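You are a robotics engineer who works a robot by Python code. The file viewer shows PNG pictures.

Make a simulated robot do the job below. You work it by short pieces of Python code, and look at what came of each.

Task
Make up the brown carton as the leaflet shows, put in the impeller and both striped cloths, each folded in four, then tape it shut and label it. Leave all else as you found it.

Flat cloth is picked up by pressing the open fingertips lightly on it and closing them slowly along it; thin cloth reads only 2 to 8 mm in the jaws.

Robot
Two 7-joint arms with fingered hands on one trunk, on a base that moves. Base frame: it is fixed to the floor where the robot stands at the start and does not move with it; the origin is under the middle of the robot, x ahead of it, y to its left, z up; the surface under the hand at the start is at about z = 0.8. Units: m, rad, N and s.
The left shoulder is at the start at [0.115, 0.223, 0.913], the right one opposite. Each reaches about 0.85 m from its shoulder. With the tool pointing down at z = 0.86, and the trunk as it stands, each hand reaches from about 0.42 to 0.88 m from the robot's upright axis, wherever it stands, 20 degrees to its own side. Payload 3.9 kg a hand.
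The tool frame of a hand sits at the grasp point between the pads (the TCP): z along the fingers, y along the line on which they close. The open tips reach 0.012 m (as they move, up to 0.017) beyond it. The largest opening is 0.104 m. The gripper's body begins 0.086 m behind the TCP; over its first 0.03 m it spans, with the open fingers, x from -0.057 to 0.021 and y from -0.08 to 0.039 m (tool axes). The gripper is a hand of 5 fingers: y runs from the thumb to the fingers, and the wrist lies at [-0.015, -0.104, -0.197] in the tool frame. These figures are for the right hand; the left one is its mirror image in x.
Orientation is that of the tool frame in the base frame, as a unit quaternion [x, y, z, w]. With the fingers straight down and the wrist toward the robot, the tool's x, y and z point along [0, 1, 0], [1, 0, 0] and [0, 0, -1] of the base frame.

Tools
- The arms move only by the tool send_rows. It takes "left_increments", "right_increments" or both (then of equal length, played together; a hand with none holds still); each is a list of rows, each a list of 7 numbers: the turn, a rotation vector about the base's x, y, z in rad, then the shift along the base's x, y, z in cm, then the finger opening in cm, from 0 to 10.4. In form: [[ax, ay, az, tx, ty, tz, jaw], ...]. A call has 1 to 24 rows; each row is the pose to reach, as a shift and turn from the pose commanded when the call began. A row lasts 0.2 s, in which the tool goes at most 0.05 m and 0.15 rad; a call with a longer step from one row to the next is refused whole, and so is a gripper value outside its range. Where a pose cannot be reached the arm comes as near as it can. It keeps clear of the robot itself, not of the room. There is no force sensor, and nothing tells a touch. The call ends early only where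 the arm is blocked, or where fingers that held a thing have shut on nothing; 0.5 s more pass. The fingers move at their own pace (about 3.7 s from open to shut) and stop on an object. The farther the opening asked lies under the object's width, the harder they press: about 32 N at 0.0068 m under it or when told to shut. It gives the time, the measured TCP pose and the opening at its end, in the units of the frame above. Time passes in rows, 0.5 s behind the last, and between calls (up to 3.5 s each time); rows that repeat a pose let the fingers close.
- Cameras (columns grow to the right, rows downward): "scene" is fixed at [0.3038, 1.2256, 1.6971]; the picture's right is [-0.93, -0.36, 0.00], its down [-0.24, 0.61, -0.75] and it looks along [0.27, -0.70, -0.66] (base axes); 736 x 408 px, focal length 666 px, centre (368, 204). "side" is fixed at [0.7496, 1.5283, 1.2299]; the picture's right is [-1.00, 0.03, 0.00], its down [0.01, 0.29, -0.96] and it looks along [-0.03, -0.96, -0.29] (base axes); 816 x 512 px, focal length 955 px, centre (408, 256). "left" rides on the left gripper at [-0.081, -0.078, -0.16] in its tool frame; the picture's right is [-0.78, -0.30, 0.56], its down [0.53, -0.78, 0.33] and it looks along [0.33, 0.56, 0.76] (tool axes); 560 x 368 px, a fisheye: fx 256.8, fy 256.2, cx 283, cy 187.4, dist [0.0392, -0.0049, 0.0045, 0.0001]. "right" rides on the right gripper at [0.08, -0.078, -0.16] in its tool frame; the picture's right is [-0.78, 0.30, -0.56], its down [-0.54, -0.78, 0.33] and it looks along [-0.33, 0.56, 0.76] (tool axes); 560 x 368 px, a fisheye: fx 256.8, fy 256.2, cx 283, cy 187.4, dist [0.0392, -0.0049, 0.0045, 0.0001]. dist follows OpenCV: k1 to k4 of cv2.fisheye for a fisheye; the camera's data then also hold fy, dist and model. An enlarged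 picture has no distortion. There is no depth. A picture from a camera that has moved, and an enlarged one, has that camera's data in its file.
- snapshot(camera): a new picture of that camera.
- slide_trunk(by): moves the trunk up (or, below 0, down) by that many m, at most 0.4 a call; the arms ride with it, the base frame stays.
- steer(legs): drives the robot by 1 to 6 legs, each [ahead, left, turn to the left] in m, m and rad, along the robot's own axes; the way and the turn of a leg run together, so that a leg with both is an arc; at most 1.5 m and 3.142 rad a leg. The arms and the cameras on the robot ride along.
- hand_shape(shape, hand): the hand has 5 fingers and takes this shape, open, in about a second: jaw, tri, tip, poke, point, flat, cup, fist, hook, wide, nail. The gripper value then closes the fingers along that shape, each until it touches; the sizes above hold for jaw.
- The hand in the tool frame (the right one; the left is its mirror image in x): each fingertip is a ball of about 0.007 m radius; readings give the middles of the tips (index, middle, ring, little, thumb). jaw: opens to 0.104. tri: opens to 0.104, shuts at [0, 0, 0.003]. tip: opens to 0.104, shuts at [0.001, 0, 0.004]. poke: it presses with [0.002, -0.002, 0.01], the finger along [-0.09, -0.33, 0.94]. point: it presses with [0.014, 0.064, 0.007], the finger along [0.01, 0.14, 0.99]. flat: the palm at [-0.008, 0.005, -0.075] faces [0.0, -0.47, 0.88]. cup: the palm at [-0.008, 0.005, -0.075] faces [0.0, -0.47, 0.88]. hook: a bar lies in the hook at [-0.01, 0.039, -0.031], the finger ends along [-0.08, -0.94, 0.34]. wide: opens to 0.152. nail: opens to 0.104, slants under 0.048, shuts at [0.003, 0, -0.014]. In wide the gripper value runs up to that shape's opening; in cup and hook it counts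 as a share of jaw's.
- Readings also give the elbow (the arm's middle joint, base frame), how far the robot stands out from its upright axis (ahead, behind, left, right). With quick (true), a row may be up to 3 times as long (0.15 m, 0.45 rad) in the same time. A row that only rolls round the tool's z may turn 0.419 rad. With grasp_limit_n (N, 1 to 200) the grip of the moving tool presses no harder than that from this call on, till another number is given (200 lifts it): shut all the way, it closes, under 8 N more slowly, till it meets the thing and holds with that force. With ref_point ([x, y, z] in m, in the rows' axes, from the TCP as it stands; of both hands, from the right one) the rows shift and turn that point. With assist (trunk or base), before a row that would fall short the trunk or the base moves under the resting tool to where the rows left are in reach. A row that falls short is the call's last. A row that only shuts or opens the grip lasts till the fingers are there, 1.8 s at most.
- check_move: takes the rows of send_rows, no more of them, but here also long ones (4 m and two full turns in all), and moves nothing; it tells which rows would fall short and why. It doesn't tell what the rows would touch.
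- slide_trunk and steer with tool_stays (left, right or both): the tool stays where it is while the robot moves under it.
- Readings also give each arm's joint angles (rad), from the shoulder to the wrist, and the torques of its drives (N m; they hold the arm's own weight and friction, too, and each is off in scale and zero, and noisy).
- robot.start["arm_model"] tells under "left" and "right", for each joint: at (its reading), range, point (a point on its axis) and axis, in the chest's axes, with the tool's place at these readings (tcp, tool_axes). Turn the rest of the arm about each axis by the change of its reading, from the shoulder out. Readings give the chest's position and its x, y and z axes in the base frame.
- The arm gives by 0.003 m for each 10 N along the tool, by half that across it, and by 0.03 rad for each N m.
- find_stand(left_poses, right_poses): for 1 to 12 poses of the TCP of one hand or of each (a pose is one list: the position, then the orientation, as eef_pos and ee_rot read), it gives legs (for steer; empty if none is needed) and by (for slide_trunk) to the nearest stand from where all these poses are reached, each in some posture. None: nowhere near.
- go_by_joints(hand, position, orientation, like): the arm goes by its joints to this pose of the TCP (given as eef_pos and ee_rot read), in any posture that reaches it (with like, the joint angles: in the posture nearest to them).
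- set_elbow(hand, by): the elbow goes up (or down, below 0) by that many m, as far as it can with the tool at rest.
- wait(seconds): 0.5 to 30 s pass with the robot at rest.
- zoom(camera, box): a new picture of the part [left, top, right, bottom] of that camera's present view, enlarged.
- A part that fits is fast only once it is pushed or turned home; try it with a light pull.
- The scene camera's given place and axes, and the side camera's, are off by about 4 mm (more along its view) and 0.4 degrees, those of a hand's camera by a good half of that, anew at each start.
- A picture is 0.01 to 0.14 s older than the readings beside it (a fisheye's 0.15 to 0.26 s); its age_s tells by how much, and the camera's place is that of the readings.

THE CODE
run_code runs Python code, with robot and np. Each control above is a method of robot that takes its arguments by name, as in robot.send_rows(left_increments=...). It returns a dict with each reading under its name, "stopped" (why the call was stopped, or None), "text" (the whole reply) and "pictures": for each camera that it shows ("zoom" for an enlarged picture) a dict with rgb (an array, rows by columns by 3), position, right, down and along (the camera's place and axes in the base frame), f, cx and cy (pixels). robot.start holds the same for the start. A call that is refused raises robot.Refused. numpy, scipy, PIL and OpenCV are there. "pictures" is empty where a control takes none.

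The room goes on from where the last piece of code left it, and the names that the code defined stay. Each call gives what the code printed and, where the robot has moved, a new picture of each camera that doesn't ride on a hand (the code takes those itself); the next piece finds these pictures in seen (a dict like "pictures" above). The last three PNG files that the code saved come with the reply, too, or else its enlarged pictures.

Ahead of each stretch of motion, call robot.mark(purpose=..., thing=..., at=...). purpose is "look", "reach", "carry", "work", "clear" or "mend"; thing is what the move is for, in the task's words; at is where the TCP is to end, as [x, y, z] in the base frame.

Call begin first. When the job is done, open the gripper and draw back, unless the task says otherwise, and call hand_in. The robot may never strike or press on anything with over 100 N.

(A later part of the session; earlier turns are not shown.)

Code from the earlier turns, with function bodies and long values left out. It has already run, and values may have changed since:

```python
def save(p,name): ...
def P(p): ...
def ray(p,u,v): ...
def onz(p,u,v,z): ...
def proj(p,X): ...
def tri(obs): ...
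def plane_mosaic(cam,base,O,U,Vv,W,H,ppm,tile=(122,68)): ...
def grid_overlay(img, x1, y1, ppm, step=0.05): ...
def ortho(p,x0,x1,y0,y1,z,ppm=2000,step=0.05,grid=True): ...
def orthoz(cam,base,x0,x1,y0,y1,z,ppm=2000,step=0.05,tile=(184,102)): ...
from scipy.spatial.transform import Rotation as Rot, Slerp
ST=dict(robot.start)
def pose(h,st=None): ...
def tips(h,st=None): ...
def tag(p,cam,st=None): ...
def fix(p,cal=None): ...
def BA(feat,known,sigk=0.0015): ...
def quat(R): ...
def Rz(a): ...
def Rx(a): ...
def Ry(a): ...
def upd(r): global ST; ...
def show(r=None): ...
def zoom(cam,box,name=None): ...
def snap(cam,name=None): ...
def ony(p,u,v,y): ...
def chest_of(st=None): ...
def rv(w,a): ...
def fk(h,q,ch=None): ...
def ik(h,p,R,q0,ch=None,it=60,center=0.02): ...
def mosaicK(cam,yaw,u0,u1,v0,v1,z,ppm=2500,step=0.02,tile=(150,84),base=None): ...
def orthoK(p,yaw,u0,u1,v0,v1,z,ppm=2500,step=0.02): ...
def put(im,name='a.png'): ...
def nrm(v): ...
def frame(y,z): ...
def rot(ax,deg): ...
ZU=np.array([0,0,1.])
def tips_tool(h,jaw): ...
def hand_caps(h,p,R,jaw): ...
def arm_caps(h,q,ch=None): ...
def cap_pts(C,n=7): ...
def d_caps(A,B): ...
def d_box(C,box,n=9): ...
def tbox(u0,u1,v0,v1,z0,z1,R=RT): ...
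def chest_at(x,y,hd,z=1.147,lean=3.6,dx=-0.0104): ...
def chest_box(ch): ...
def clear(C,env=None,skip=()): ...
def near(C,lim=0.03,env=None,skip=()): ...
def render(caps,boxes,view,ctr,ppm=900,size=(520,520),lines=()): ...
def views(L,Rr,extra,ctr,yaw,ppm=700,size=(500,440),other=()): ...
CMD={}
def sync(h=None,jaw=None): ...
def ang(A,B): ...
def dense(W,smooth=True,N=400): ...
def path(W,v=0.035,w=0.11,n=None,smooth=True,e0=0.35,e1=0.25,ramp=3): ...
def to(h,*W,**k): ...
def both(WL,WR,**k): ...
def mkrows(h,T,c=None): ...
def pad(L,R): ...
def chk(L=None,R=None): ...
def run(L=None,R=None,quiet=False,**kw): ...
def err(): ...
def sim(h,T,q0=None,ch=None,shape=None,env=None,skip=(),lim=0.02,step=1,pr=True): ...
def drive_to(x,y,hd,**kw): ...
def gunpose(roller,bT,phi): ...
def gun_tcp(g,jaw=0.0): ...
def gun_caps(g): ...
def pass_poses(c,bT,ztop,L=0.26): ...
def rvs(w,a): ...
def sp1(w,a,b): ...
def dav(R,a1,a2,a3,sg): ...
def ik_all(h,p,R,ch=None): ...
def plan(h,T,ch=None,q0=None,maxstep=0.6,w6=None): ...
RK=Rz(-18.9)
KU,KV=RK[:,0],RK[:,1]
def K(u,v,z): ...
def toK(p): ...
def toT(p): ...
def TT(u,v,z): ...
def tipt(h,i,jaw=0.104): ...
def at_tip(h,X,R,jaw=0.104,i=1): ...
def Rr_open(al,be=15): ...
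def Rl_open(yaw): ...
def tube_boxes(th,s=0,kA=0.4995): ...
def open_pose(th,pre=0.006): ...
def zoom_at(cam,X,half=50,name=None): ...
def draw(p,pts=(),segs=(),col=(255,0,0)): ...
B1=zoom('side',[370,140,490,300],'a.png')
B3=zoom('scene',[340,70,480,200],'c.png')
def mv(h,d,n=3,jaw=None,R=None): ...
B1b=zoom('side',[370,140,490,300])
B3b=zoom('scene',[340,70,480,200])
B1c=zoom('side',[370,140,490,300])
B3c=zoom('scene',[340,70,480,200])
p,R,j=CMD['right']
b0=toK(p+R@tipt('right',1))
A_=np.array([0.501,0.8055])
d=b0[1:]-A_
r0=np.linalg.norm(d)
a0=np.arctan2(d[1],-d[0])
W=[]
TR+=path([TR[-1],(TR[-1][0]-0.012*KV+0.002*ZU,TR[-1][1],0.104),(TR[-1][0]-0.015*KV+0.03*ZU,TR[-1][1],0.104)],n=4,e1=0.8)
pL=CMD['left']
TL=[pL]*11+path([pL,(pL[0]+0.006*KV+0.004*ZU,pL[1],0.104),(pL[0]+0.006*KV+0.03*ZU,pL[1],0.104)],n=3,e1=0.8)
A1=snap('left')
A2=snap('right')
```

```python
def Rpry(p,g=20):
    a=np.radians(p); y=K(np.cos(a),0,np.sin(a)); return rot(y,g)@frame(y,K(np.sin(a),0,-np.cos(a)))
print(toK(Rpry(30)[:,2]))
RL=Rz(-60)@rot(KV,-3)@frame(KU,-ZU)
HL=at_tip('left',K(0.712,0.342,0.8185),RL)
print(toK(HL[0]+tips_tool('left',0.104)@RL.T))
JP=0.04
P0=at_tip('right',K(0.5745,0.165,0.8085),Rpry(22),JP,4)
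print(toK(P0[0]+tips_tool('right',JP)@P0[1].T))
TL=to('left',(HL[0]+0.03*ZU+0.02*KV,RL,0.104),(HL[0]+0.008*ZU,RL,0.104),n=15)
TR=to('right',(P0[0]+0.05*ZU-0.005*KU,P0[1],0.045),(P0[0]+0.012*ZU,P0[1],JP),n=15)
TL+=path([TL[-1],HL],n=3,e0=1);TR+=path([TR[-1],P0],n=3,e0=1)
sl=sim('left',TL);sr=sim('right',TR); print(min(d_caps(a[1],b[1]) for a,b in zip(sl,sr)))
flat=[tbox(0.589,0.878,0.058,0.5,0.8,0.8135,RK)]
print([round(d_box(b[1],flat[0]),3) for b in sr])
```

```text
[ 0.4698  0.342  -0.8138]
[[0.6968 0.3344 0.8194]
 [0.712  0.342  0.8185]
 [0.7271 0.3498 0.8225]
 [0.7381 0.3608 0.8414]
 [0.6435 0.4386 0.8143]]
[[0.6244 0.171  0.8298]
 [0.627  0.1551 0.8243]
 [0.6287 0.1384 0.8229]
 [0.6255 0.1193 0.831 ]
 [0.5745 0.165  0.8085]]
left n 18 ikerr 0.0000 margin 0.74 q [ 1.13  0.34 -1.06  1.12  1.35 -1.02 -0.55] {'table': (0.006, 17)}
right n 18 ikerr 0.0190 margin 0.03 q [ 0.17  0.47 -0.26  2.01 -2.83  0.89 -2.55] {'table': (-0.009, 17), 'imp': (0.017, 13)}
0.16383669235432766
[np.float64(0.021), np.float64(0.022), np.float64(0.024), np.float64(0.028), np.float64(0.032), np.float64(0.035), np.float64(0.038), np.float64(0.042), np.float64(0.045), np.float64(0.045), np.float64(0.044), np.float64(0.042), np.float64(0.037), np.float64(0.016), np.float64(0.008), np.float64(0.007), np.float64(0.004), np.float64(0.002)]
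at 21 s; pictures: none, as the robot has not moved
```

```python
def pry_pose(be,p,nu,pre,kv=0.165,g=20):
    b=np.radians(be);n=np.radians(nu); E=np.array([0.681-0.0915*np.cos(b),0.8105+0.0915*np.sin(b)])+pre*np.array([np.cos(b),-np.sin(b)])
    c=E-0.007*np.array([np.cos(n),np.sin(n)]); return at_tip('right',K(c[0],kv,c[1]),Rpry(p,g),JP,4)
def pinch_pose(be,s,th=2.4,kv=0.165,g=20,jaw=0.0,off=0):
    b=np.radians(be);t=np.radians(th)
    return (K(0.681-s*np.cos(b)+off*np.sin(b),kv+0.178*(1-np.cos(t)),0.8047+0.178*np.sin(t)+s*np.sin(b)+off*np.cos(b)),Rpry(90-be,g),jaw)
for g in(20,0):
    P0=at_tip('right',K(0.5745,0.165,0.8085),Rpry(22,g),JP,4)
    TR=to('right',(P0[0]+0.05*ZU-0.005*KU,P0[1],0.045),(P0[0]+0.012*ZU,P0[1],JP),P0,n=18)
    full=TR+path([P0,pry_pose(10,28,25,0.002,g=g),pry_pose(35,45,50,0.003,g=g),pinch_pose(45,0.055,g=g)],w=0.08)+[pinch_pose(45,0.055,t,g=g) for t in range(10,125,10)]
    for kw in(dict(q0=np.array(ST['right_joint angles'])),dict(w6=-1)):
        Q,m=plan('right',full[0 if 'q0' in kw else 14:],**kw); print(g,m)
        if Q is not None: print(Q[::5].round(2))
    if g==20: chk(None,TR)
```

```text
20 break 11
20 margin 0.39 swivel 48..48
[[ 0.33  0.7  -0.44  2.12  0.3  -0.98  0.92]
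 [ 0.26  0.67 -0.47  2.01  0.18 -0.77  0.92]
 [ 0.2   0.67 -0.46  2.02 -0.3  -0.52  1.19]
 [ 0.32  0.67 -0.51  2.01 -0.2  -0.59  1.14]
 [ 0.74  0.5  -0.79  2.1  -0.14 -1.06  1.14]
 [ 0.91  0.14 -1.07  1.8  -0.37 -1.19  1.29]]
check 18 rows: right hand would fall short: row 13, 14, 15, 16, 17, 18 (row 13: joint 5 at its end (1 is at the shoulder); short by 0.005 m and 0.157 rad; another posture of the arm reaches the last pose; with assist the robot looks for a place from which the rows are in reach)
right fingertips at the last pose, as now bent (base frame): [[0.674, -0.05, 0.842], [0.672, -0.066, 0.836], [0.667, -0.082, 0.834], [0.654, -0.1, 0.845], [0.57, -0.02, 0.797]]
0 break 14
0 margin 0.37 swivel 54..54
[[ 0.58  0.69 -0.78  2.15  0.02 -1.37  1.03]
 [ 0.5   0.68 -0.81  2.05 -0.14 -1.2   1.08]
 [ 0.43  0.68 -0.82  2.07 -0.56 -1.05  1.28]
 [ 0.54  0.66 -0.84  2.05 -0.47 -1.09  1.22]
 [ 0.93  0.39 -1.02  2.05 -0.32 -1.49  1.09]
 [ 1.04 -0.01 -1.2   1.65 -0.45 -1.55  1.21]]
at 21 s; pictures: scene, side
```

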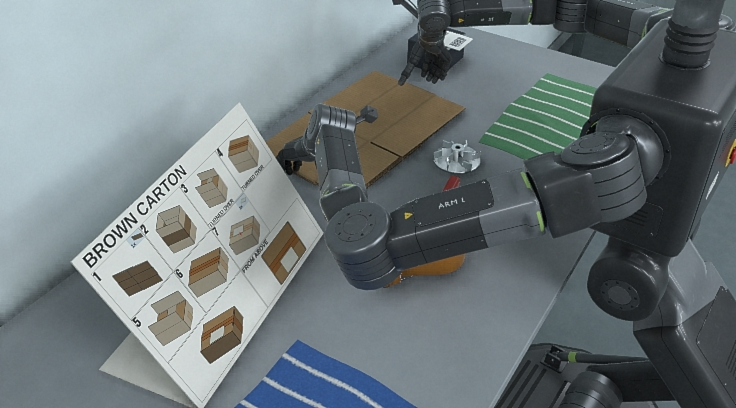

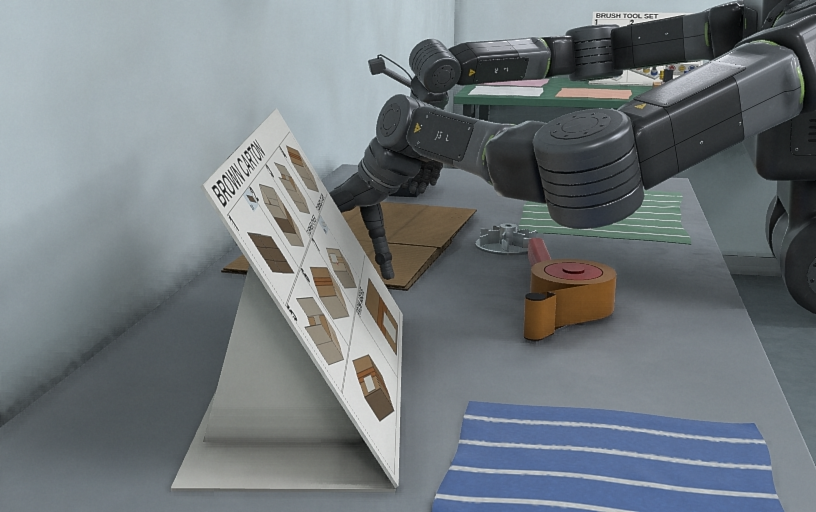

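```python
P0=at_tip('right',K(0.5745,0.165,0.8085),Rpry(22),JP,4)
def jsweep(h,qa,qb,jaw=0.05,other=None,env=None):
    worst={};P=[];dm=9
    for f in np.linspace(0,1,25):
        q=qa+(qb-qa)*f; p,R,_,_=fk(h,q); C=hand_caps(h,p,R,jaw)+arm_caps(h,q)[:3]; P.append(p)
        for k,v in clear(C,env).items(): worst[k]=min(worst.get(k,9),v)
        if other: dm=min(dm,d_caps(C,other))
    P=np.array(P); dev=np.linalg.norm(np.cross(P-P[0],nrm(P[-1]-P[0])),axis=1).max()
    return {k:v for k,v in worst.items() if v<0.08},round(dev,3),round(P[:,2].min(),3),round(P[:,2].max(),3),round(dm,3)
p,R,j=CMD['right']
Pa=(p+0.13*ZU-0.08*KU,rot(KV,-15)@R,0.06)
qa=ik('right',Pa[0],Pa[1],ST['right_joint angles'])[0]
Pb=(P0[0]+0.12*ZU-0.02*KV,P0[1],JP)
qb=plan('right',[Pb],w6=-1)[0][0]; print(qa,qb)
print(jsweep('right',qa,qb,other=sl[-3][1]))
```

```text
[ 1.9007  0.8233 -1.8155  1.8894 -2.0177  1.5629 -0.3523] [ 0.4965  0.8443 -0.4378  2.1842  0.5012 -1.0741  0.9488]
({'table': 0.076}, np.float64(0.285), np.float64(0.941), np.float64(1.151), np.float64(0.054))
at 21 s; pictures: none, as the robot has not moved
```

```python
res=[]
qc=np.array(ST['right_joint angles']); p,R,j=CMD['right']
for fa in(0.3,0.5,0.65):
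  for up in(0.12,0.2):
    Rm=Rot.from_rotvec(fa*Rot.from_matrix(P0[1]@R.T).as_rotvec()).as_matrix()@R
    Pa=(p+(P0[0]-p)*fa*[1,1,0]+up*ZU,Rm,0.06); qa=sim('right',to('right',Pa),pr=False)[-1][0]
    for pb in(22,45):
      for upb in(0.1,0.18):
        Pb=(P0[0]+upb*ZU,Rpry(pb),JP); qb=plan('right',[Pb],w6=-1)[0][0]
        r_=jsweep('right',qa,qb); res.append((r_[1],fa,up,pb,upb,r_,qa.round(1),qb.round(1)))
for r_ in sorted(res,key=lambda x:x[0])[:6]: print(r_)
```

```text
(np.float64(0.144), 0.65, 0.12, 45, 0.18, ({'table': 0.064}, np.float64(0.144), np.float64(0.969), np.float64(1.151), 9), array([ 1.7,  0.9, -1.7,  2. , -2.4,  1.3, -1.2]), array([ 0.4,  0.8, -0.5,  2.3,  0. , -0.9,  1.1]))
(np.float64(0.161), 0.5, 0.12, 45, 0.18, ({'table': 0.064}, np.float64(0.161), np.float64(0.964), np.float64(1.142), 9), array([ 1.8,  0.9, -1.7,  1.9, -2.3,  1.4, -1. ]), array([ 0.4,  0.8, -0.5,  2.3,  0. , -0.9,  1.1]))
(np.float64(0.176), 0.3, 0.12, 45, 0.18, ({'table': 0.064}, np.float64(0.176), np.float64(0.957), np.float64(1.126), 9), array([ 1.8,  0.7, -1.8,  1.7, -2.1,  1.4, -0.9]), array([ 0.4,  0.8, -0.5,  2.3,  0. , -0.9,  1.1]))
(np.float64(0.211), 0.65, 0.12, 22, 0.18, ({}, np.float64(0.211), np.float64(0.977), np.float64(1.221), 9), array([ 1.7,  0.9, -1.7,  2. , -2.4,  1.3, -1.2]), array([ 0.7,  0.8, -0.5,  2.2,  0.6, -1.2,  1. ]))
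(np.float64(0.222), 0.3, 0.12, 45, 0.1, ({'table': 0.044, 'imp': 0.062}, np.float64(0.222), np.float64(0.921), np.float64(1.04), 9), array([ 1.8,  0.7, -1.8,  1.7, -2.1,  1.4, -0.9]), array([ 0.2,  0.8, -0.5,  2.2, -0.2, -0.7,  1.2]))
(np.float64(0.224), 0.5, 0.12, 22, 0.18, ({}, np.float64(0.224), np.float64(0.975), np.float64(1.213), 9), array([ 1.8,  0.9, -1.7,  1.9, -2.3,  1.4, -1. ]), array([ 0.7,  0.8, -0.5,  2.2,  0.6, -1.2,  1. ]))
at 21 s; pictures: none, as the robot has not moved
```

```python
fa=0.5
Rm=Rot.from_rotvec(fa*Rot.from_matrix(P0[1]@R.T).as_rotvec()).as_matrix()@R
Pa=(p+(P0[0]-p)*fa*[1,1,0]+0.14*ZU,Rm,JP)
Pb=(P0[0]+0.19*ZU,Rpry(45),JP); qb=plan('right',[Pb],w6=-1)[0][0]
robot.mark(purpose='reach',thing='brown carton',at=[float(x) for x in P0[0]])
run(None,to('right',Pa,v=0.045,w=0.14))
def joints_to(h,P,q=None):
    kw=dict(like=[float(x) for x in q]) if q is not None else {}
    r=upd(robot.go_by_joints(hand=h,position=[float(x) for x in P[0]],orientation=[float(x) for x in quat(P[1])],**kw)); sync(h); print(r['stopped'],r['time_s'],(CMD[h][0]-P[0])*1000); err()
joints_to('right',Pb,qb)
```

```text
left p [0.7923 0.2885 0.8396] err mm [ 0.3  0.2 -0.6] deg [ 0.1  0.1 -0.4] w 0.1036 q [1.189, 0.714, -1.248, 1.564, 0.866, -1.051, 0.651]
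right p [ 0.6669 -0.089   1.0034] err mm [ 0.2 -0.1 -0.2] deg [-0.2 -0.1 -0.3] w 0.0348 q [1.599, 0.857, -1.442, 1.92, -2.33, 1.497, -1.141]
None 27.1 [ 0.0643 -0.6717  0.1764]
left p [0.7923 0.2883 0.8397] err mm [ 0.3  0.  -0.5] deg [ 0.1  0.1 -0.4] w 0.1036 q [1.203, 0.716, -1.267, 1.562, 0.874, -1.042, 0.656]
right p [ 0.6201 -0.0395  1.0113] err mm [0. 0. 0.] deg [0. 0. 0.] w 0.0388 q [0.681, 1.042, -0.787, 2.32, -0.058, -0.89, 1.445]
at 27 s; pictures: scene, side
```

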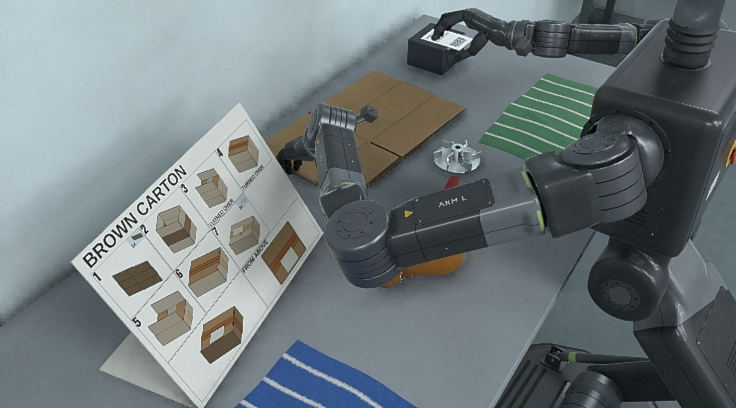

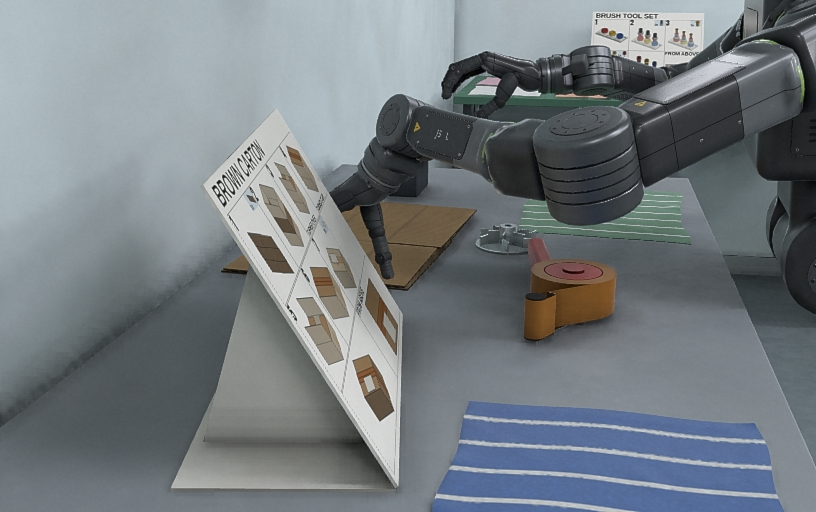

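```python
print(ST['right_fingertips'],tips_tool('right',JP))
TH=np.array(ST['right_fingertips'][4])
def at_pt(X,R,t,jaw): return (np.asarray(X,float)-R@t,R,jaw)
P0=at_pt(K(0.5765,0.165,0.8085),Rpry(22),TH,JP)
TL=to('left',(HL[0]+0.03*ZU+0.02*KV,RL,0.104),(HL[0]+0.008*ZU,RL,0.104),n=12,e1=0.4)
TR=to('right',(P0[0]+0.05*ZU-0.005*KU,P0[1],JP),(P0[0]+0.012*ZU,P0[1],JP),n=12,e1=0.4)
TL+=path([TL[-1],HL],n=3,e0=1);TR+=path([TR[-1],P0],n=3,e0=1)
sl=sim('left',TL);sr=sim('right',TR); print(min(d_caps(a[1],b[1]) for a,b in zip(sl,sr)))
robot.mark(purpose='reach',thing='brown carton',at=[float(x) for x in P0[0]])
run(TL,TR)
print(toK(tips('left')),toK(tips('right')))
A1=zoom_at('side',tips('right')[4],45);A2=zoom_at('right',tips('right')[4],60)
put(np.hstack([draw(A1,list(tips('right'))),draw(A2,list(tips('right'))+[K(0.59,v,0.8135) for v in(0.14,0.165,0.19)])[:512]]))
```

```text
[[0.0064, 0.0275, 0.0043], [-0.0107, 0.0272, 0.0039], [-0.027, 0.0288, -0.0002], [-0.0427, 0.0296, -0.0111], [0.0, -0.0277, 0.0036]] [[ 0.006   0.0266  0.0036]
 [-0.011   0.027   0.004 ]
 [-0.0274  0.028   0.    ]
 [-0.0424  0.0281 -0.0147]
 [ 0.     -0.0276  0.0026]]
left n 15 ikerr 0.0000 margin 0.74 q [ 1.13  0.34 -1.06  1.12  1.36 -1.02 -0.56] {'table': (0.006, 14)}
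right n 15 ikerr 0.0000 margin 0.21 q [ 0.42  0.83 -0.72  2.    0.16 -0.78  1.18] {'imp': (0.019, 9), 'table': (0.001, 14)}
0.16346324091581413
left p [0.7625 0.1484 0.821 ] err mm [ 0.3 -0.4  1.6] deg [-0.2 -0.1  0. ] w 0.1032 q [1.22, 0.379, -1.246, 1.126, 1.496, -0.918, -0.538]
right p [ 0.6213 -0.04    0.8229] err mm [-0.3 -0.3  0.9] deg [-0. -0.  0.] w 0.0392 q [0.59, 0.937, -0.955, 2.009, 0.086, -0.763, 1.408]
[[0.6979 0.333  0.8212]
 [0.7128 0.3425 0.8203]
 [0.7276 0.3494 0.8245]
 [0.7379 0.3607 0.8432]
 [0.6432 0.439  0.8152]] [[0.6269 0.1709 0.8315]
 [0.6287 0.1547 0.8263]
 [0.6309 0.138  0.8253]
 [0.6298 0.1195 0.8301]
 [0.5766 0.1638 0.8099]]
at 31 s; pictures: scene, side, a.png
```

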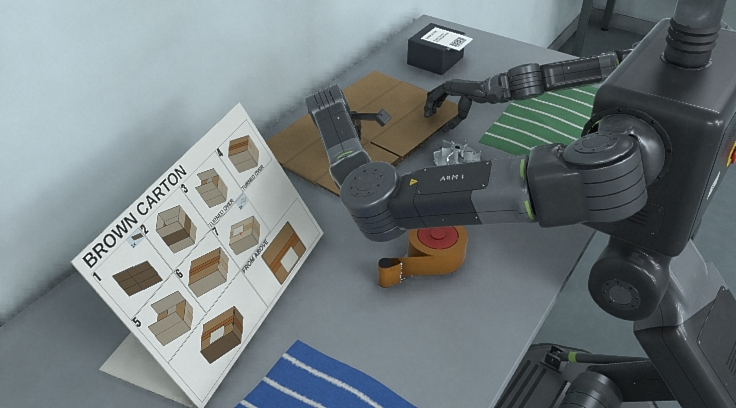

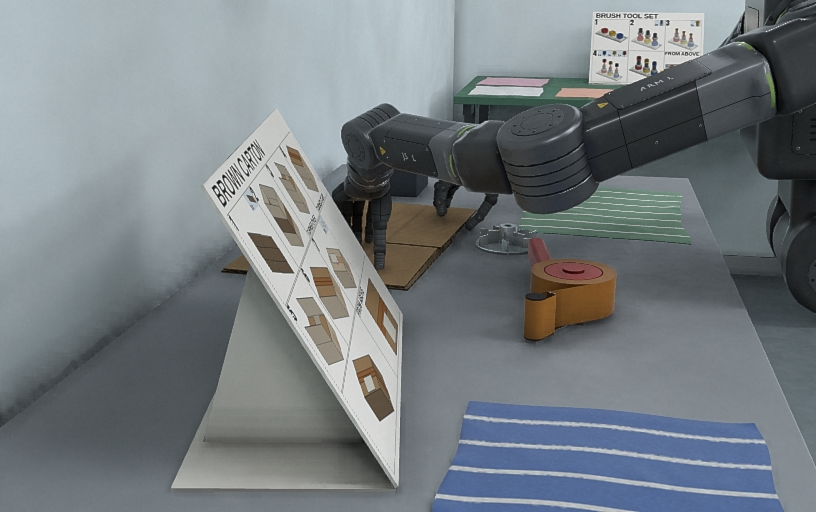

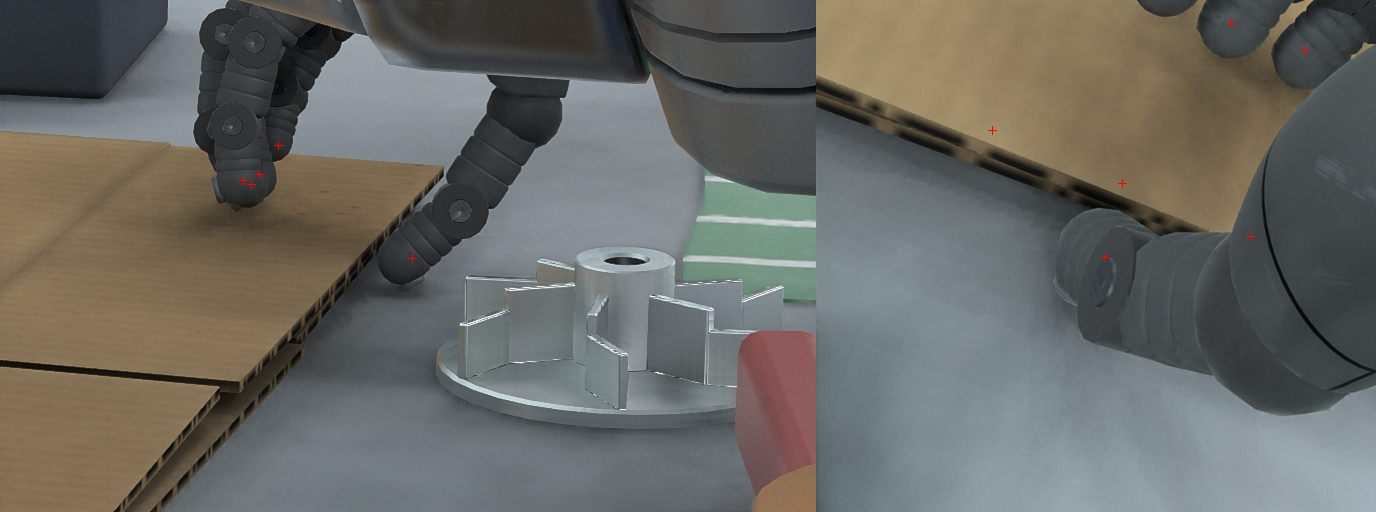

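```python
for z in(0.8135,0.812,0.8105): print(z,toK(onz(A2,0,76,z)),toK(onz(A2,380,228,z)),toK(onz(A1,443,166,z)),toK(onz(A1,241,382,z)))
# fingertip residuals in right camera
print([proj(A2,t).round(0) for t in tips('right')])
put(draw(A2,list(tips('right'))))
```

```text
0.8135 [0.5863 0.2212 0.8135] [0.5869 0.1502 0.8135] [0.5904 0.0655 0.8135] [0.587  0.3173 0.8135]
0.812 [0.5876 0.2216 0.812 ] [0.5882 0.1498 0.812 ] [0.5918 0.0596 0.812 ] [0.5884 0.3123 0.812 ]
0.8105 [0.5889 0.222  0.8105] [0.5895 0.1494 0.8105] [0.5931 0.0538 0.8105] [0.5897 0.3074 0.8105]
[array([348., -23.]), array([415.,  22.]), array([489.,  50.]), array([582.,  72.]), array([289., 257.])]
at 31 s; pictures: a.png
```

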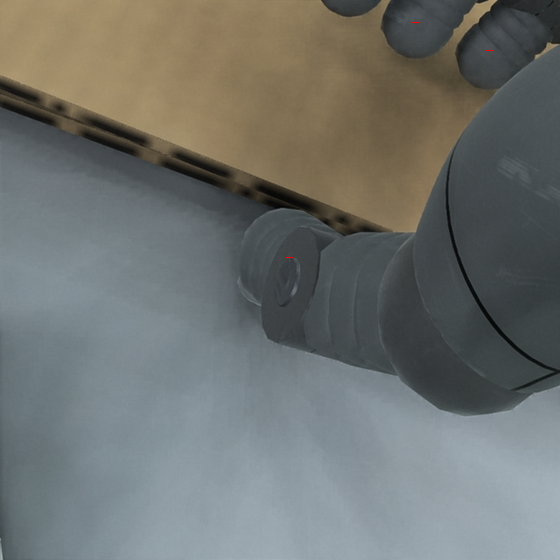

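```python
def pry_pose(be,p,nu,pre,kv=0.165,g=20):
    b=np.radians(be);n=np.radians(nu); E=np.array([0.680-0.0915*np.cos(b),0.8095+0.0915*np.sin(b)])+pre*np.array([np.cos(b),-np.sin(b)])
    c=E-0.0078*np.array([np.cos(n),np.sin(n)]); return at_pt(K(c[0],kv,c[1]),Rpry(p,g),TH,JP)
TR=[pry_pose(0,22,8,0),pry_pose(0,22,8,0.003),pry_pose(1,23,9,0.004),pry_pose(3,26,12,0.004),pry_pose(6,29,15,0.0045),pry_pose(10,32,18,0.0045),pry_pose(14,35,21,0.005),pry_pose(18,38,24,0.005),pry_pose(20,39,25,0.005)]
robot.mark(purpose='work',thing='brown carton',at=[float(x) for x in TR[-1][0]])
run(None,TR)
A1=zoom_at('side',K(0.62,0.25,0.83),65);A2=snap('right')
put(A1['rgb']);put(A2['rgb'],'b.png')
```

```text
left p [0.7629 0.1477 0.8214] err mm [ 0.7 -1.1  2. ] deg [-0.2  0.   0. ] w 0.0964 q [1.222, 0.377, -1.246, 1.124, 1.496, -0.92, -0.536]
right p [ 0.6309 -0.0429  0.8556] err mm [-0.2  0.1 -0.2] deg [0.  0.1 0.2] w 0.0392 q [0.386, 0.88, -0.785, 2.03, -0.377, -0.649, 1.55]
at 35 s; pictures: scene, side, a.png, b.png
```

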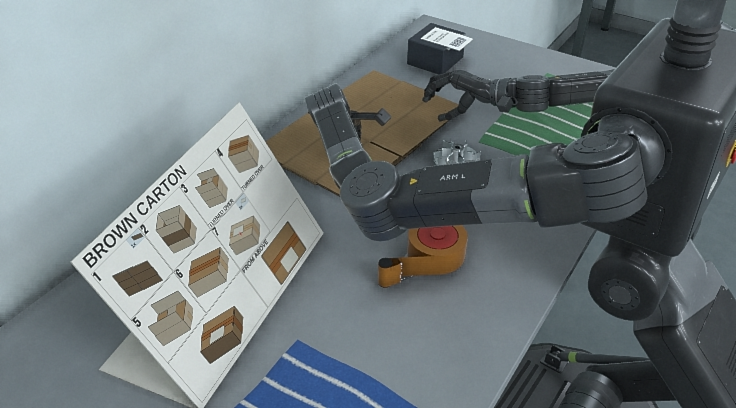

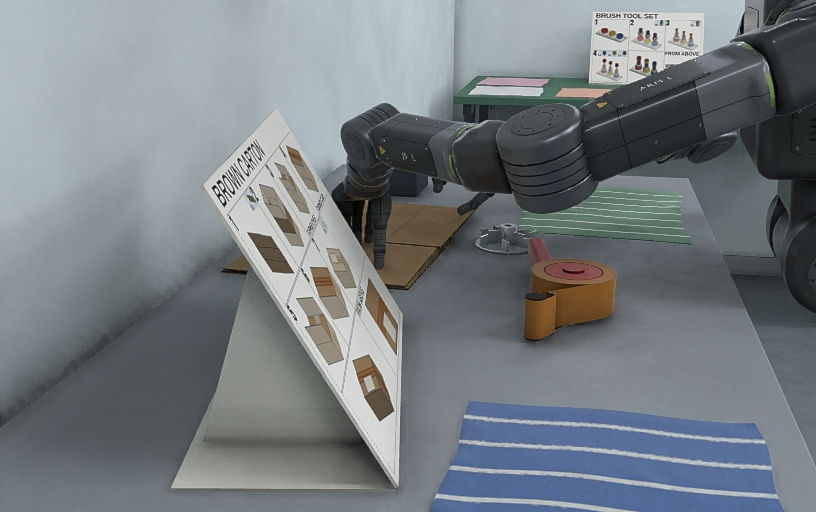

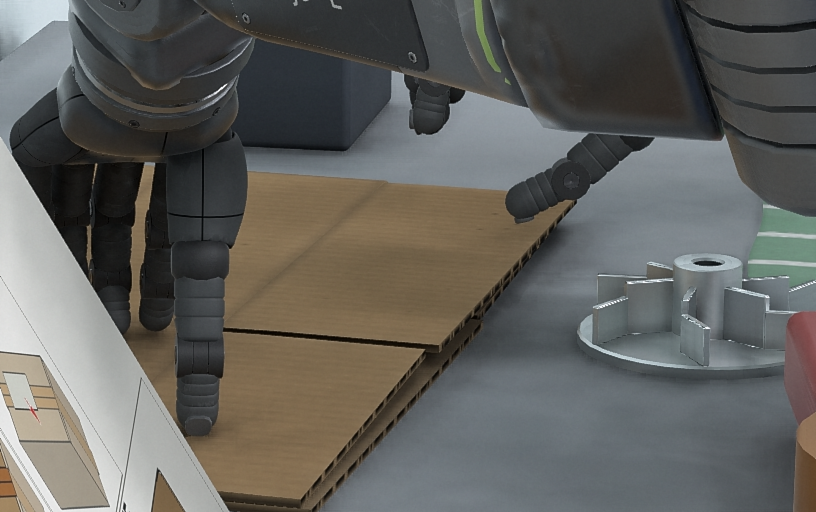

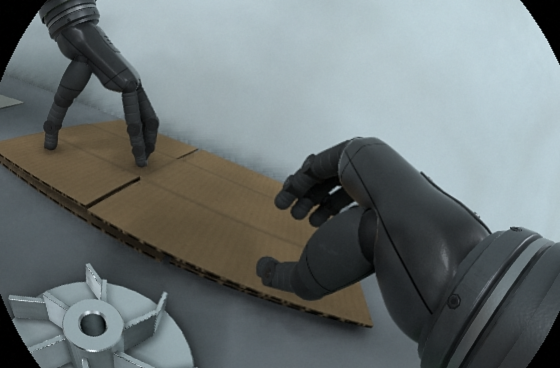

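```python
A2=zoom('right',[60,170,300,330],'a.png'); 
put(np.vstack([orthoK(A2,-18.9,0.57,0.70,0.10,0.40,0.8128,3500,0.01),orthoK(A1,-18.9,0.57,0.70,0.10,0.40,0.8128,3500,0.01)]),'b.png')
print(toK(tips('left')))
```

```text
[[0.6985 0.3325 0.8216]
 [0.7134 0.3419 0.8207]
 [0.7283 0.3488 0.8248]
 [0.7386 0.3602 0.8435]
 [0.6461 0.4343 0.816 ]]
at 37 s; pictures: a.png, b.png
```

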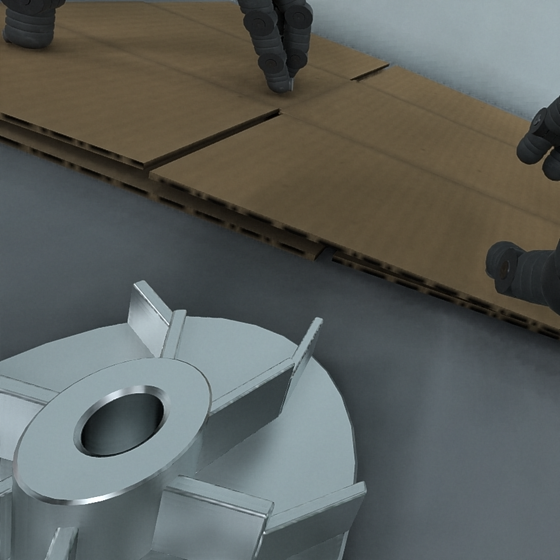

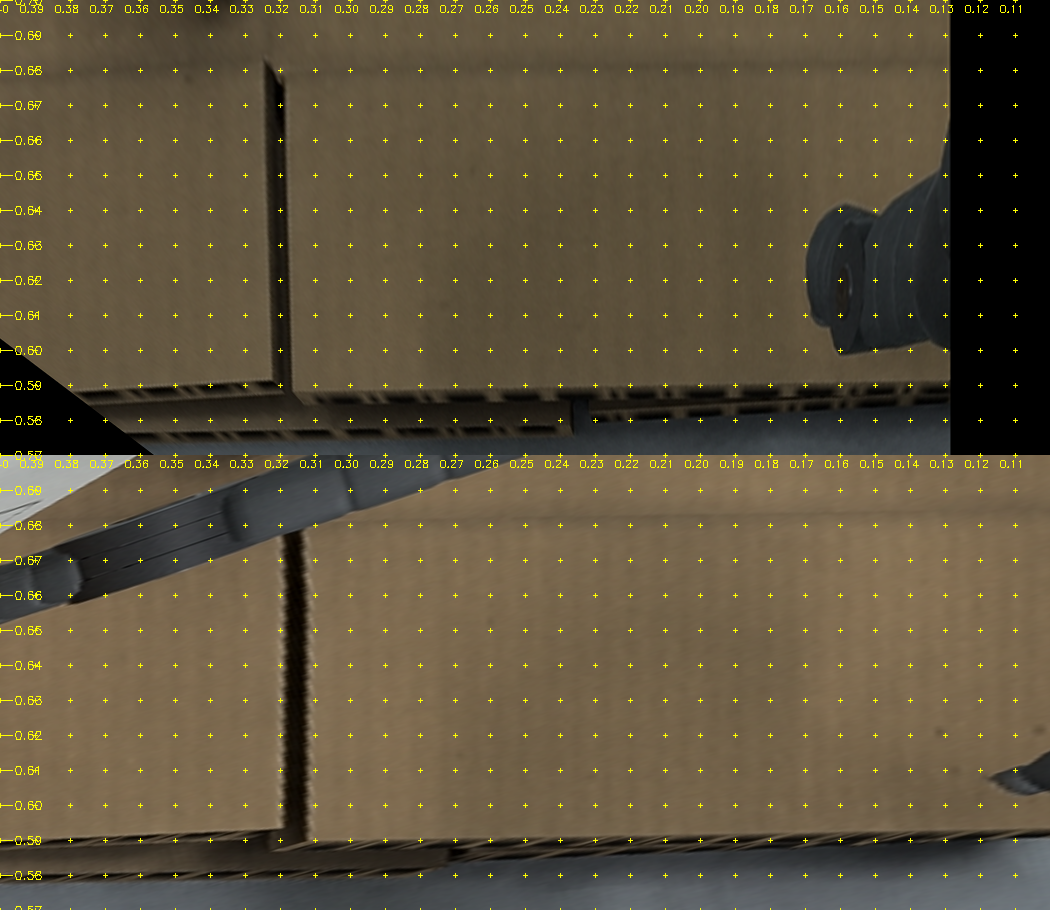

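```python
KE=0.5895
def pry_pose(be,p,nu,pre,kv=0.285,g=20):
    b=np.radians(be);n=np.radians(nu); E=np.array([KE+0.0915-0.0915*np.cos(b),0.810+0.0915*np.sin(b)])+pre*np.array([np.cos(b),-np.sin(b)])
    c=E-0.0072*np.array([np.cos(n),np.sin(n)]); return at_pt(K(c[0],kv,c[1]),Rpry(p,g),TH,JP)
Q0=pry_pose(0,20,16,-0.005)
TR=to('right',(Q0[0]+0.025*ZU-0.02*KV,Q0[1],JP),(Q0[0]+0.006*ZU,Q0[1],JP),n=8,e1=0.3)+[Q0,pry_pose(0,20,16,0.0),pry_pose(0,20,16,0.004),pry_pose(0,20,16,0.007)]
TL=mv('left',-0.006*ZU,n=4)
sl=sim('left',TL);sr=sim('right',TR,lim=0.03); print(d_caps(sl[-1][1],sr[-1][1]))
robot.mark(purpose='mend',thing='brown carton',at=[float(x) for x in TR[-1][0]])
run(TL,TR)
print(toK(tips('left')),toK(tips('right')),ST['right_joint torques'])
A1=zoom_at('side',tips('right')[4],45);A2=zoom_at('right',tips('right')[4],60)
put(np.hstack([draw(A1,list(tips('right'))),draw(A2,list(tips('right')))[:512]]))
```

```text
left n 4 ikerr 0.0000 margin 0.74 q [ 1.14  0.34 -1.11  1.1   1.39 -0.98 -0.57] {'table': (0.0, 3)}
right n 12 ikerr 0.0000 margin 0.47 q [ 0.56  0.48 -0.84  1.88  0.03 -1.01  1.16] {'table': (0.001, 8), 'imp': (0.008, 8)}
0.05704717429360948
left p [0.7623 0.1478 0.821 ] err mm [ 0.1 -1.   7.6] deg [-0.2 -0.2  0. ] w 0.094 q [1.222, 0.374, -1.246, 1.119, 1.492, -0.918, -0.538]
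right p [0.6701 0.0723 0.8243] err mm [-3.1  2.9  3.6] deg [0.2 0.2 0.2] w 0.0424 q [0.688, 0.564, -1.009, 1.904, 0.042, -1.023, 1.325]
[[0.6979 0.3324 0.8212]
 [0.7128 0.3419 0.8203]
 [0.7276 0.3487 0.8246]
 [0.7379 0.3601 0.8433]
 [0.6458 0.4354 0.8179]] [[0.637  0.293  0.8319]
 [0.6387 0.2769 0.8266]
 [0.6408 0.2601 0.8255]
 [0.64   0.2417 0.8303]
 [0.5825 0.2874 0.8119]] [10.83, 3.74, 4.99, 1.67, -0.95, 0.03, -0.12]
at 43 s; pictures: scene, side, a.png
```

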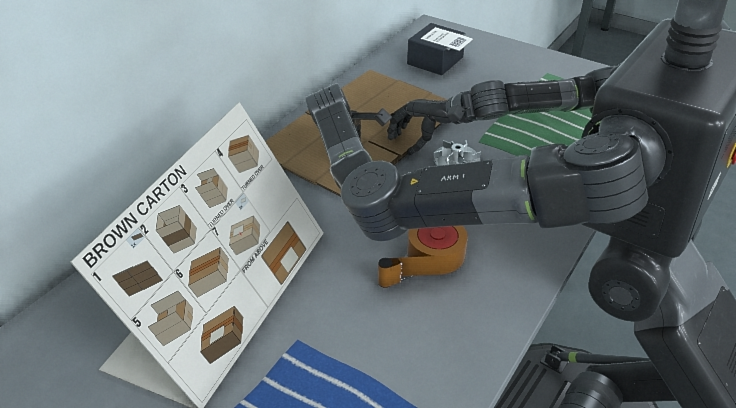

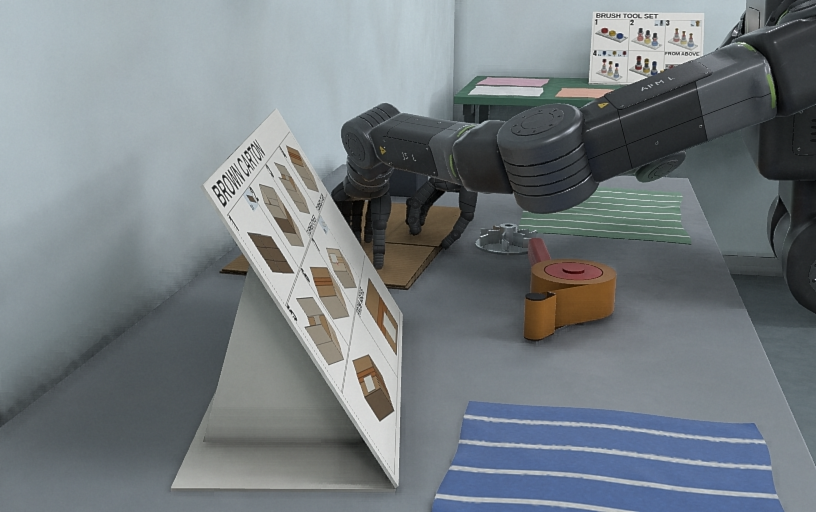

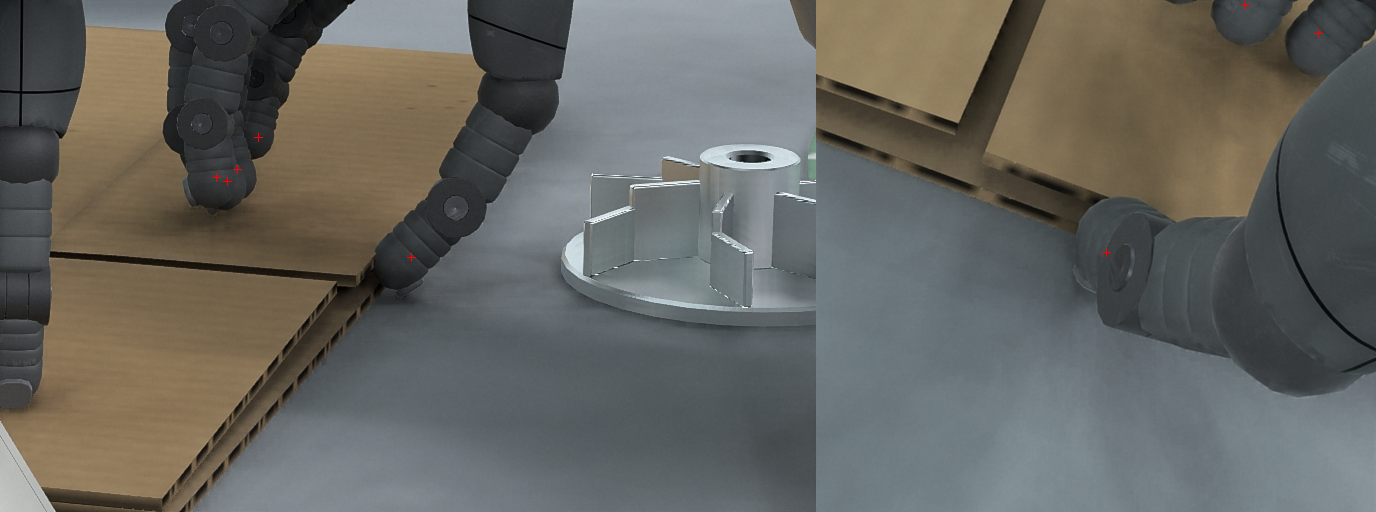

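```python
TR=[pry_pose(2,21,16,0.007),pry_pose(4,23,16,0.007),pry_pose(7,26,18,0.007),pry_pose(10,29,20,0.007),pry_pose(14,32,22,0.007),pry_pose(18,35,24,0.007),pry_pose(22,38,26,0.007),pry_pose(24,39,27,0.007)]
robot.mark(purpose='work',thing='brown carton',at=[float(x) for x in TR[-1][0]])
run(None,TR)
print(toK(tips('right')))
A1=zoom_at('side',K(0.62,0.27,0.83),55);A2=snap('right')
put(A1['rgb']);put(A2['rgb'],'b.png')
```

```text
left p [0.7639 0.1468 0.8212] err mm [ 1.7 -2.   7.8] deg [-0.2 -0.2 -0.1] w 0.094 q [1.223, 0.374, -1.244, 1.121, 1.494, -0.918, -0.541]
right p [0.6755 0.0697 0.8618] err mm [0.  1.  0.6] deg [ 0.  -0.   0.2] w 0.0384 q [0.567, 0.567, -0.986, 1.962, -0.422, -0.899, 1.452]
[[0.639  0.2923 0.8777]
 [0.6423 0.2761 0.8732]
 [0.6446 0.2594 0.8729]
 [0.6422 0.2409 0.8772]
 [0.5971 0.2855 0.8428]]
at 48 s; pictures: scene, side, a.png, b.png
```

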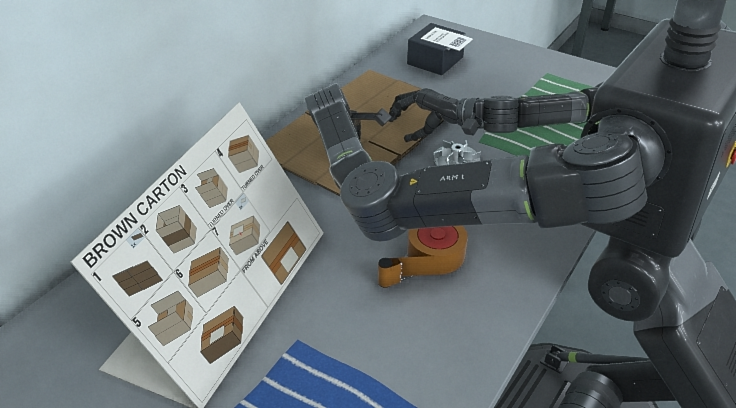

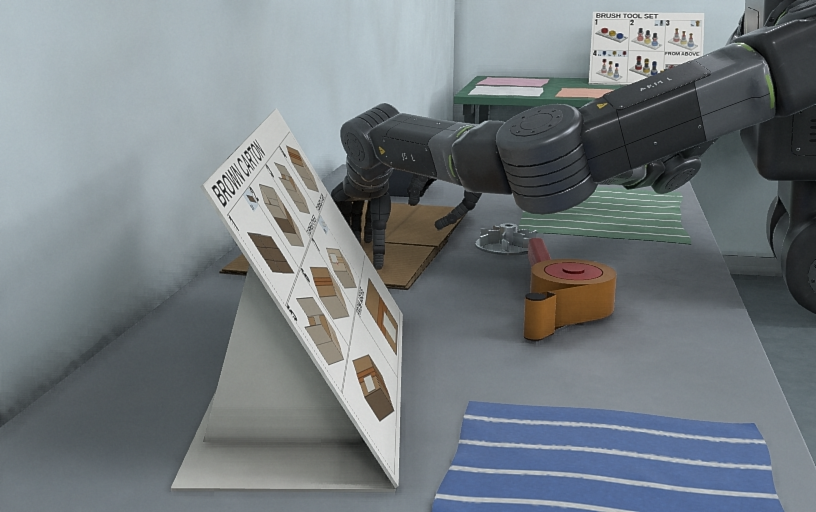

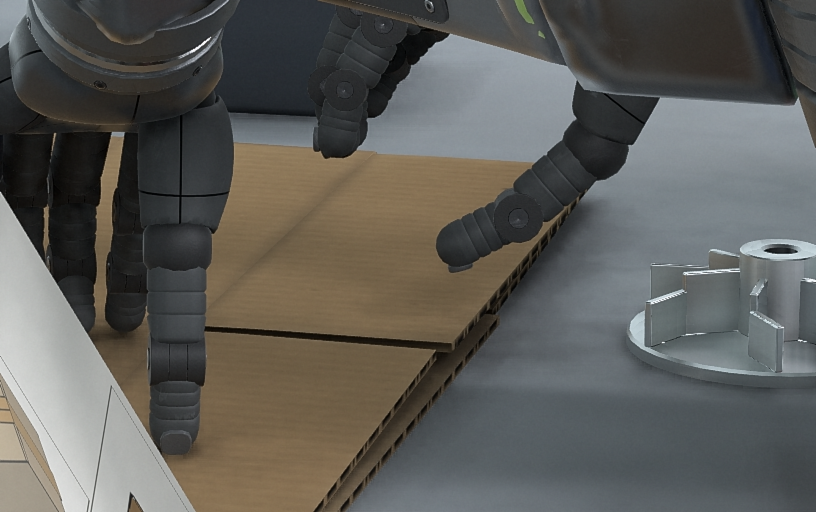

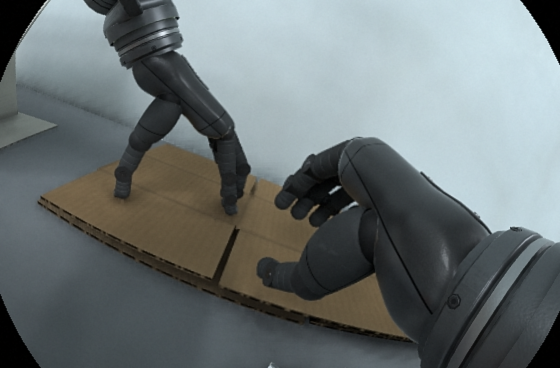

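```python
JP=0.08
TH=tips_tool('right',JP)[4]+[0,0,0.0005]
KE=0.5915
def pry_pose(be,p,nu,pre,kv=0.262,g=15):
    b=np.radians(be);n=np.radians(nu); E=np.array([KE+0.0915-0.0915*np.cos(b),0.810+0.0915*np.sin(b)])+pre*np.array([np.cos(b),-np.sin(b)])
    c=E-0.0075*np.array([np.cos(n),np.sin(n)]); return at_pt(K(c[0],kv,c[1]),Rpry(p,g),TH,JP)
Q0=pry_pose(0,20,6,-0.006)
TR=to('right',(Q0[0]+0.018*ZU-0.003*KU,Q0[1],JP),n=7,e1=0.3)
TR+=path([TR[-1],Q0],n=3,e0=0.8)
sr=sim('right',TR,lim=0.03); print(min(d_caps(sl[-1][1],s_[1]) for s_ in sr))
robot.mark(purpose='mend',thing='brown carton',at=[float(x) for x in TR[-1][0]])
run(None,TR); print(toK(tips('right')),ST['right_fingertips'][4],TH)
B0=zoom('side',[385,200,495,270])
TH=np.array(ST['right_fingertips'][4])
run(None,[pry_pose(0,20,6,0.0),pry_pose(0,20,6,0.005),pry_pose(0,20,6,0.009)]); print(toK(tips('right'))[4],ST['right_joint torques'])
B1=zoom('side',[385,200,495,270])
run(None,[pry_pose(2,20,6,0.009),pry_pose(4,21,7,0.009),pry_pose(6,22,8,0.009)]); print(toK(tips('right'))[4],ST['right_joint torques'])
B2=zoom('side',[385,200,495,270])
put(np.hstack([b['rgb'][:,200:700] for b in(B0,B1,B2)]))
put(zoom_at('right',tips('right')[4],70)['rgb'],'b.png')
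```

```text
right n 10 ikerr 0.0000 margin 0.55 q [ 0.61  0.51 -0.86  1.9   0.04 -1.09  1.13] {'table': (0.002, 9), 'imp': (0.015, 8)}
0.056862657253635145
left p [0.764  0.1471 0.821 ] err mm [ 1.8 -1.7  7.6] deg [-0.2 -0.1 -0.2] w 0.0936 q [1.223, 0.372, -1.244, 1.115, 1.496, -0.92, -0.545]
right p [0.6723 0.047  0.8298] err mm [-0.3  1.1  2. ] deg [ 0.  -0.   0.1] w 0.0812 q [0.717, 0.586, -1.005, 1.913, 0.056, -1.091, 1.276]
[[0.6648 0.2693 0.8432]
 [0.6679 0.2528 0.8403]
 [0.667  0.2354 0.8387]
 [0.6645 0.2169 0.8495]
 [0.5769 0.2629 0.8109]] [0.0, -0.0477, 0.0028] [ 0.     -0.0472  0.0027]
left p [0.7636 0.1473 0.8212] err mm [ 1.4 -1.5  7.8] deg [-0.3 -0.3 -0.2] w 0.0936 q [1.222, 0.374, -1.243, 1.117, 1.497, -0.918, -0.546]
right p [0.6854 0.0431 0.8298] err mm [-1.8  2.2  1.7] deg [0.3 0.4 0.2] w 0.0812 q [0.744, 0.569, -1.0, 1.859, 0.089, -1.07, 1.253]
[0.5877 0.2636 0.81  ] [12.14, 2.58, 5.19, 1.93, -0.93, 0.48, -0.09]
left p [0.7647 0.147  0.8211] err mm [ 2.5 -1.8  7.7] deg [-0.2 -0.2  0. ] w 0.0932 q [1.223, 0.372, -1.244, 1.115, 1.494, -0.918, -0.539]
right p [0.6851 0.0434 0.8362] err mm [-1.9  2.5 -1.8] deg [0.3 0.3 0.4] w 0.0792 q [0.73, 0.576, -0.995, 1.881, 0.049, -1.061, 1.264]
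[0.5917 0.2625 0.8159] [14.24, 2.73, 7.42, 3.77, -1.58, 0.9, 0.19]
at 57 s; pictures: scene, side, a.png, b.png
```

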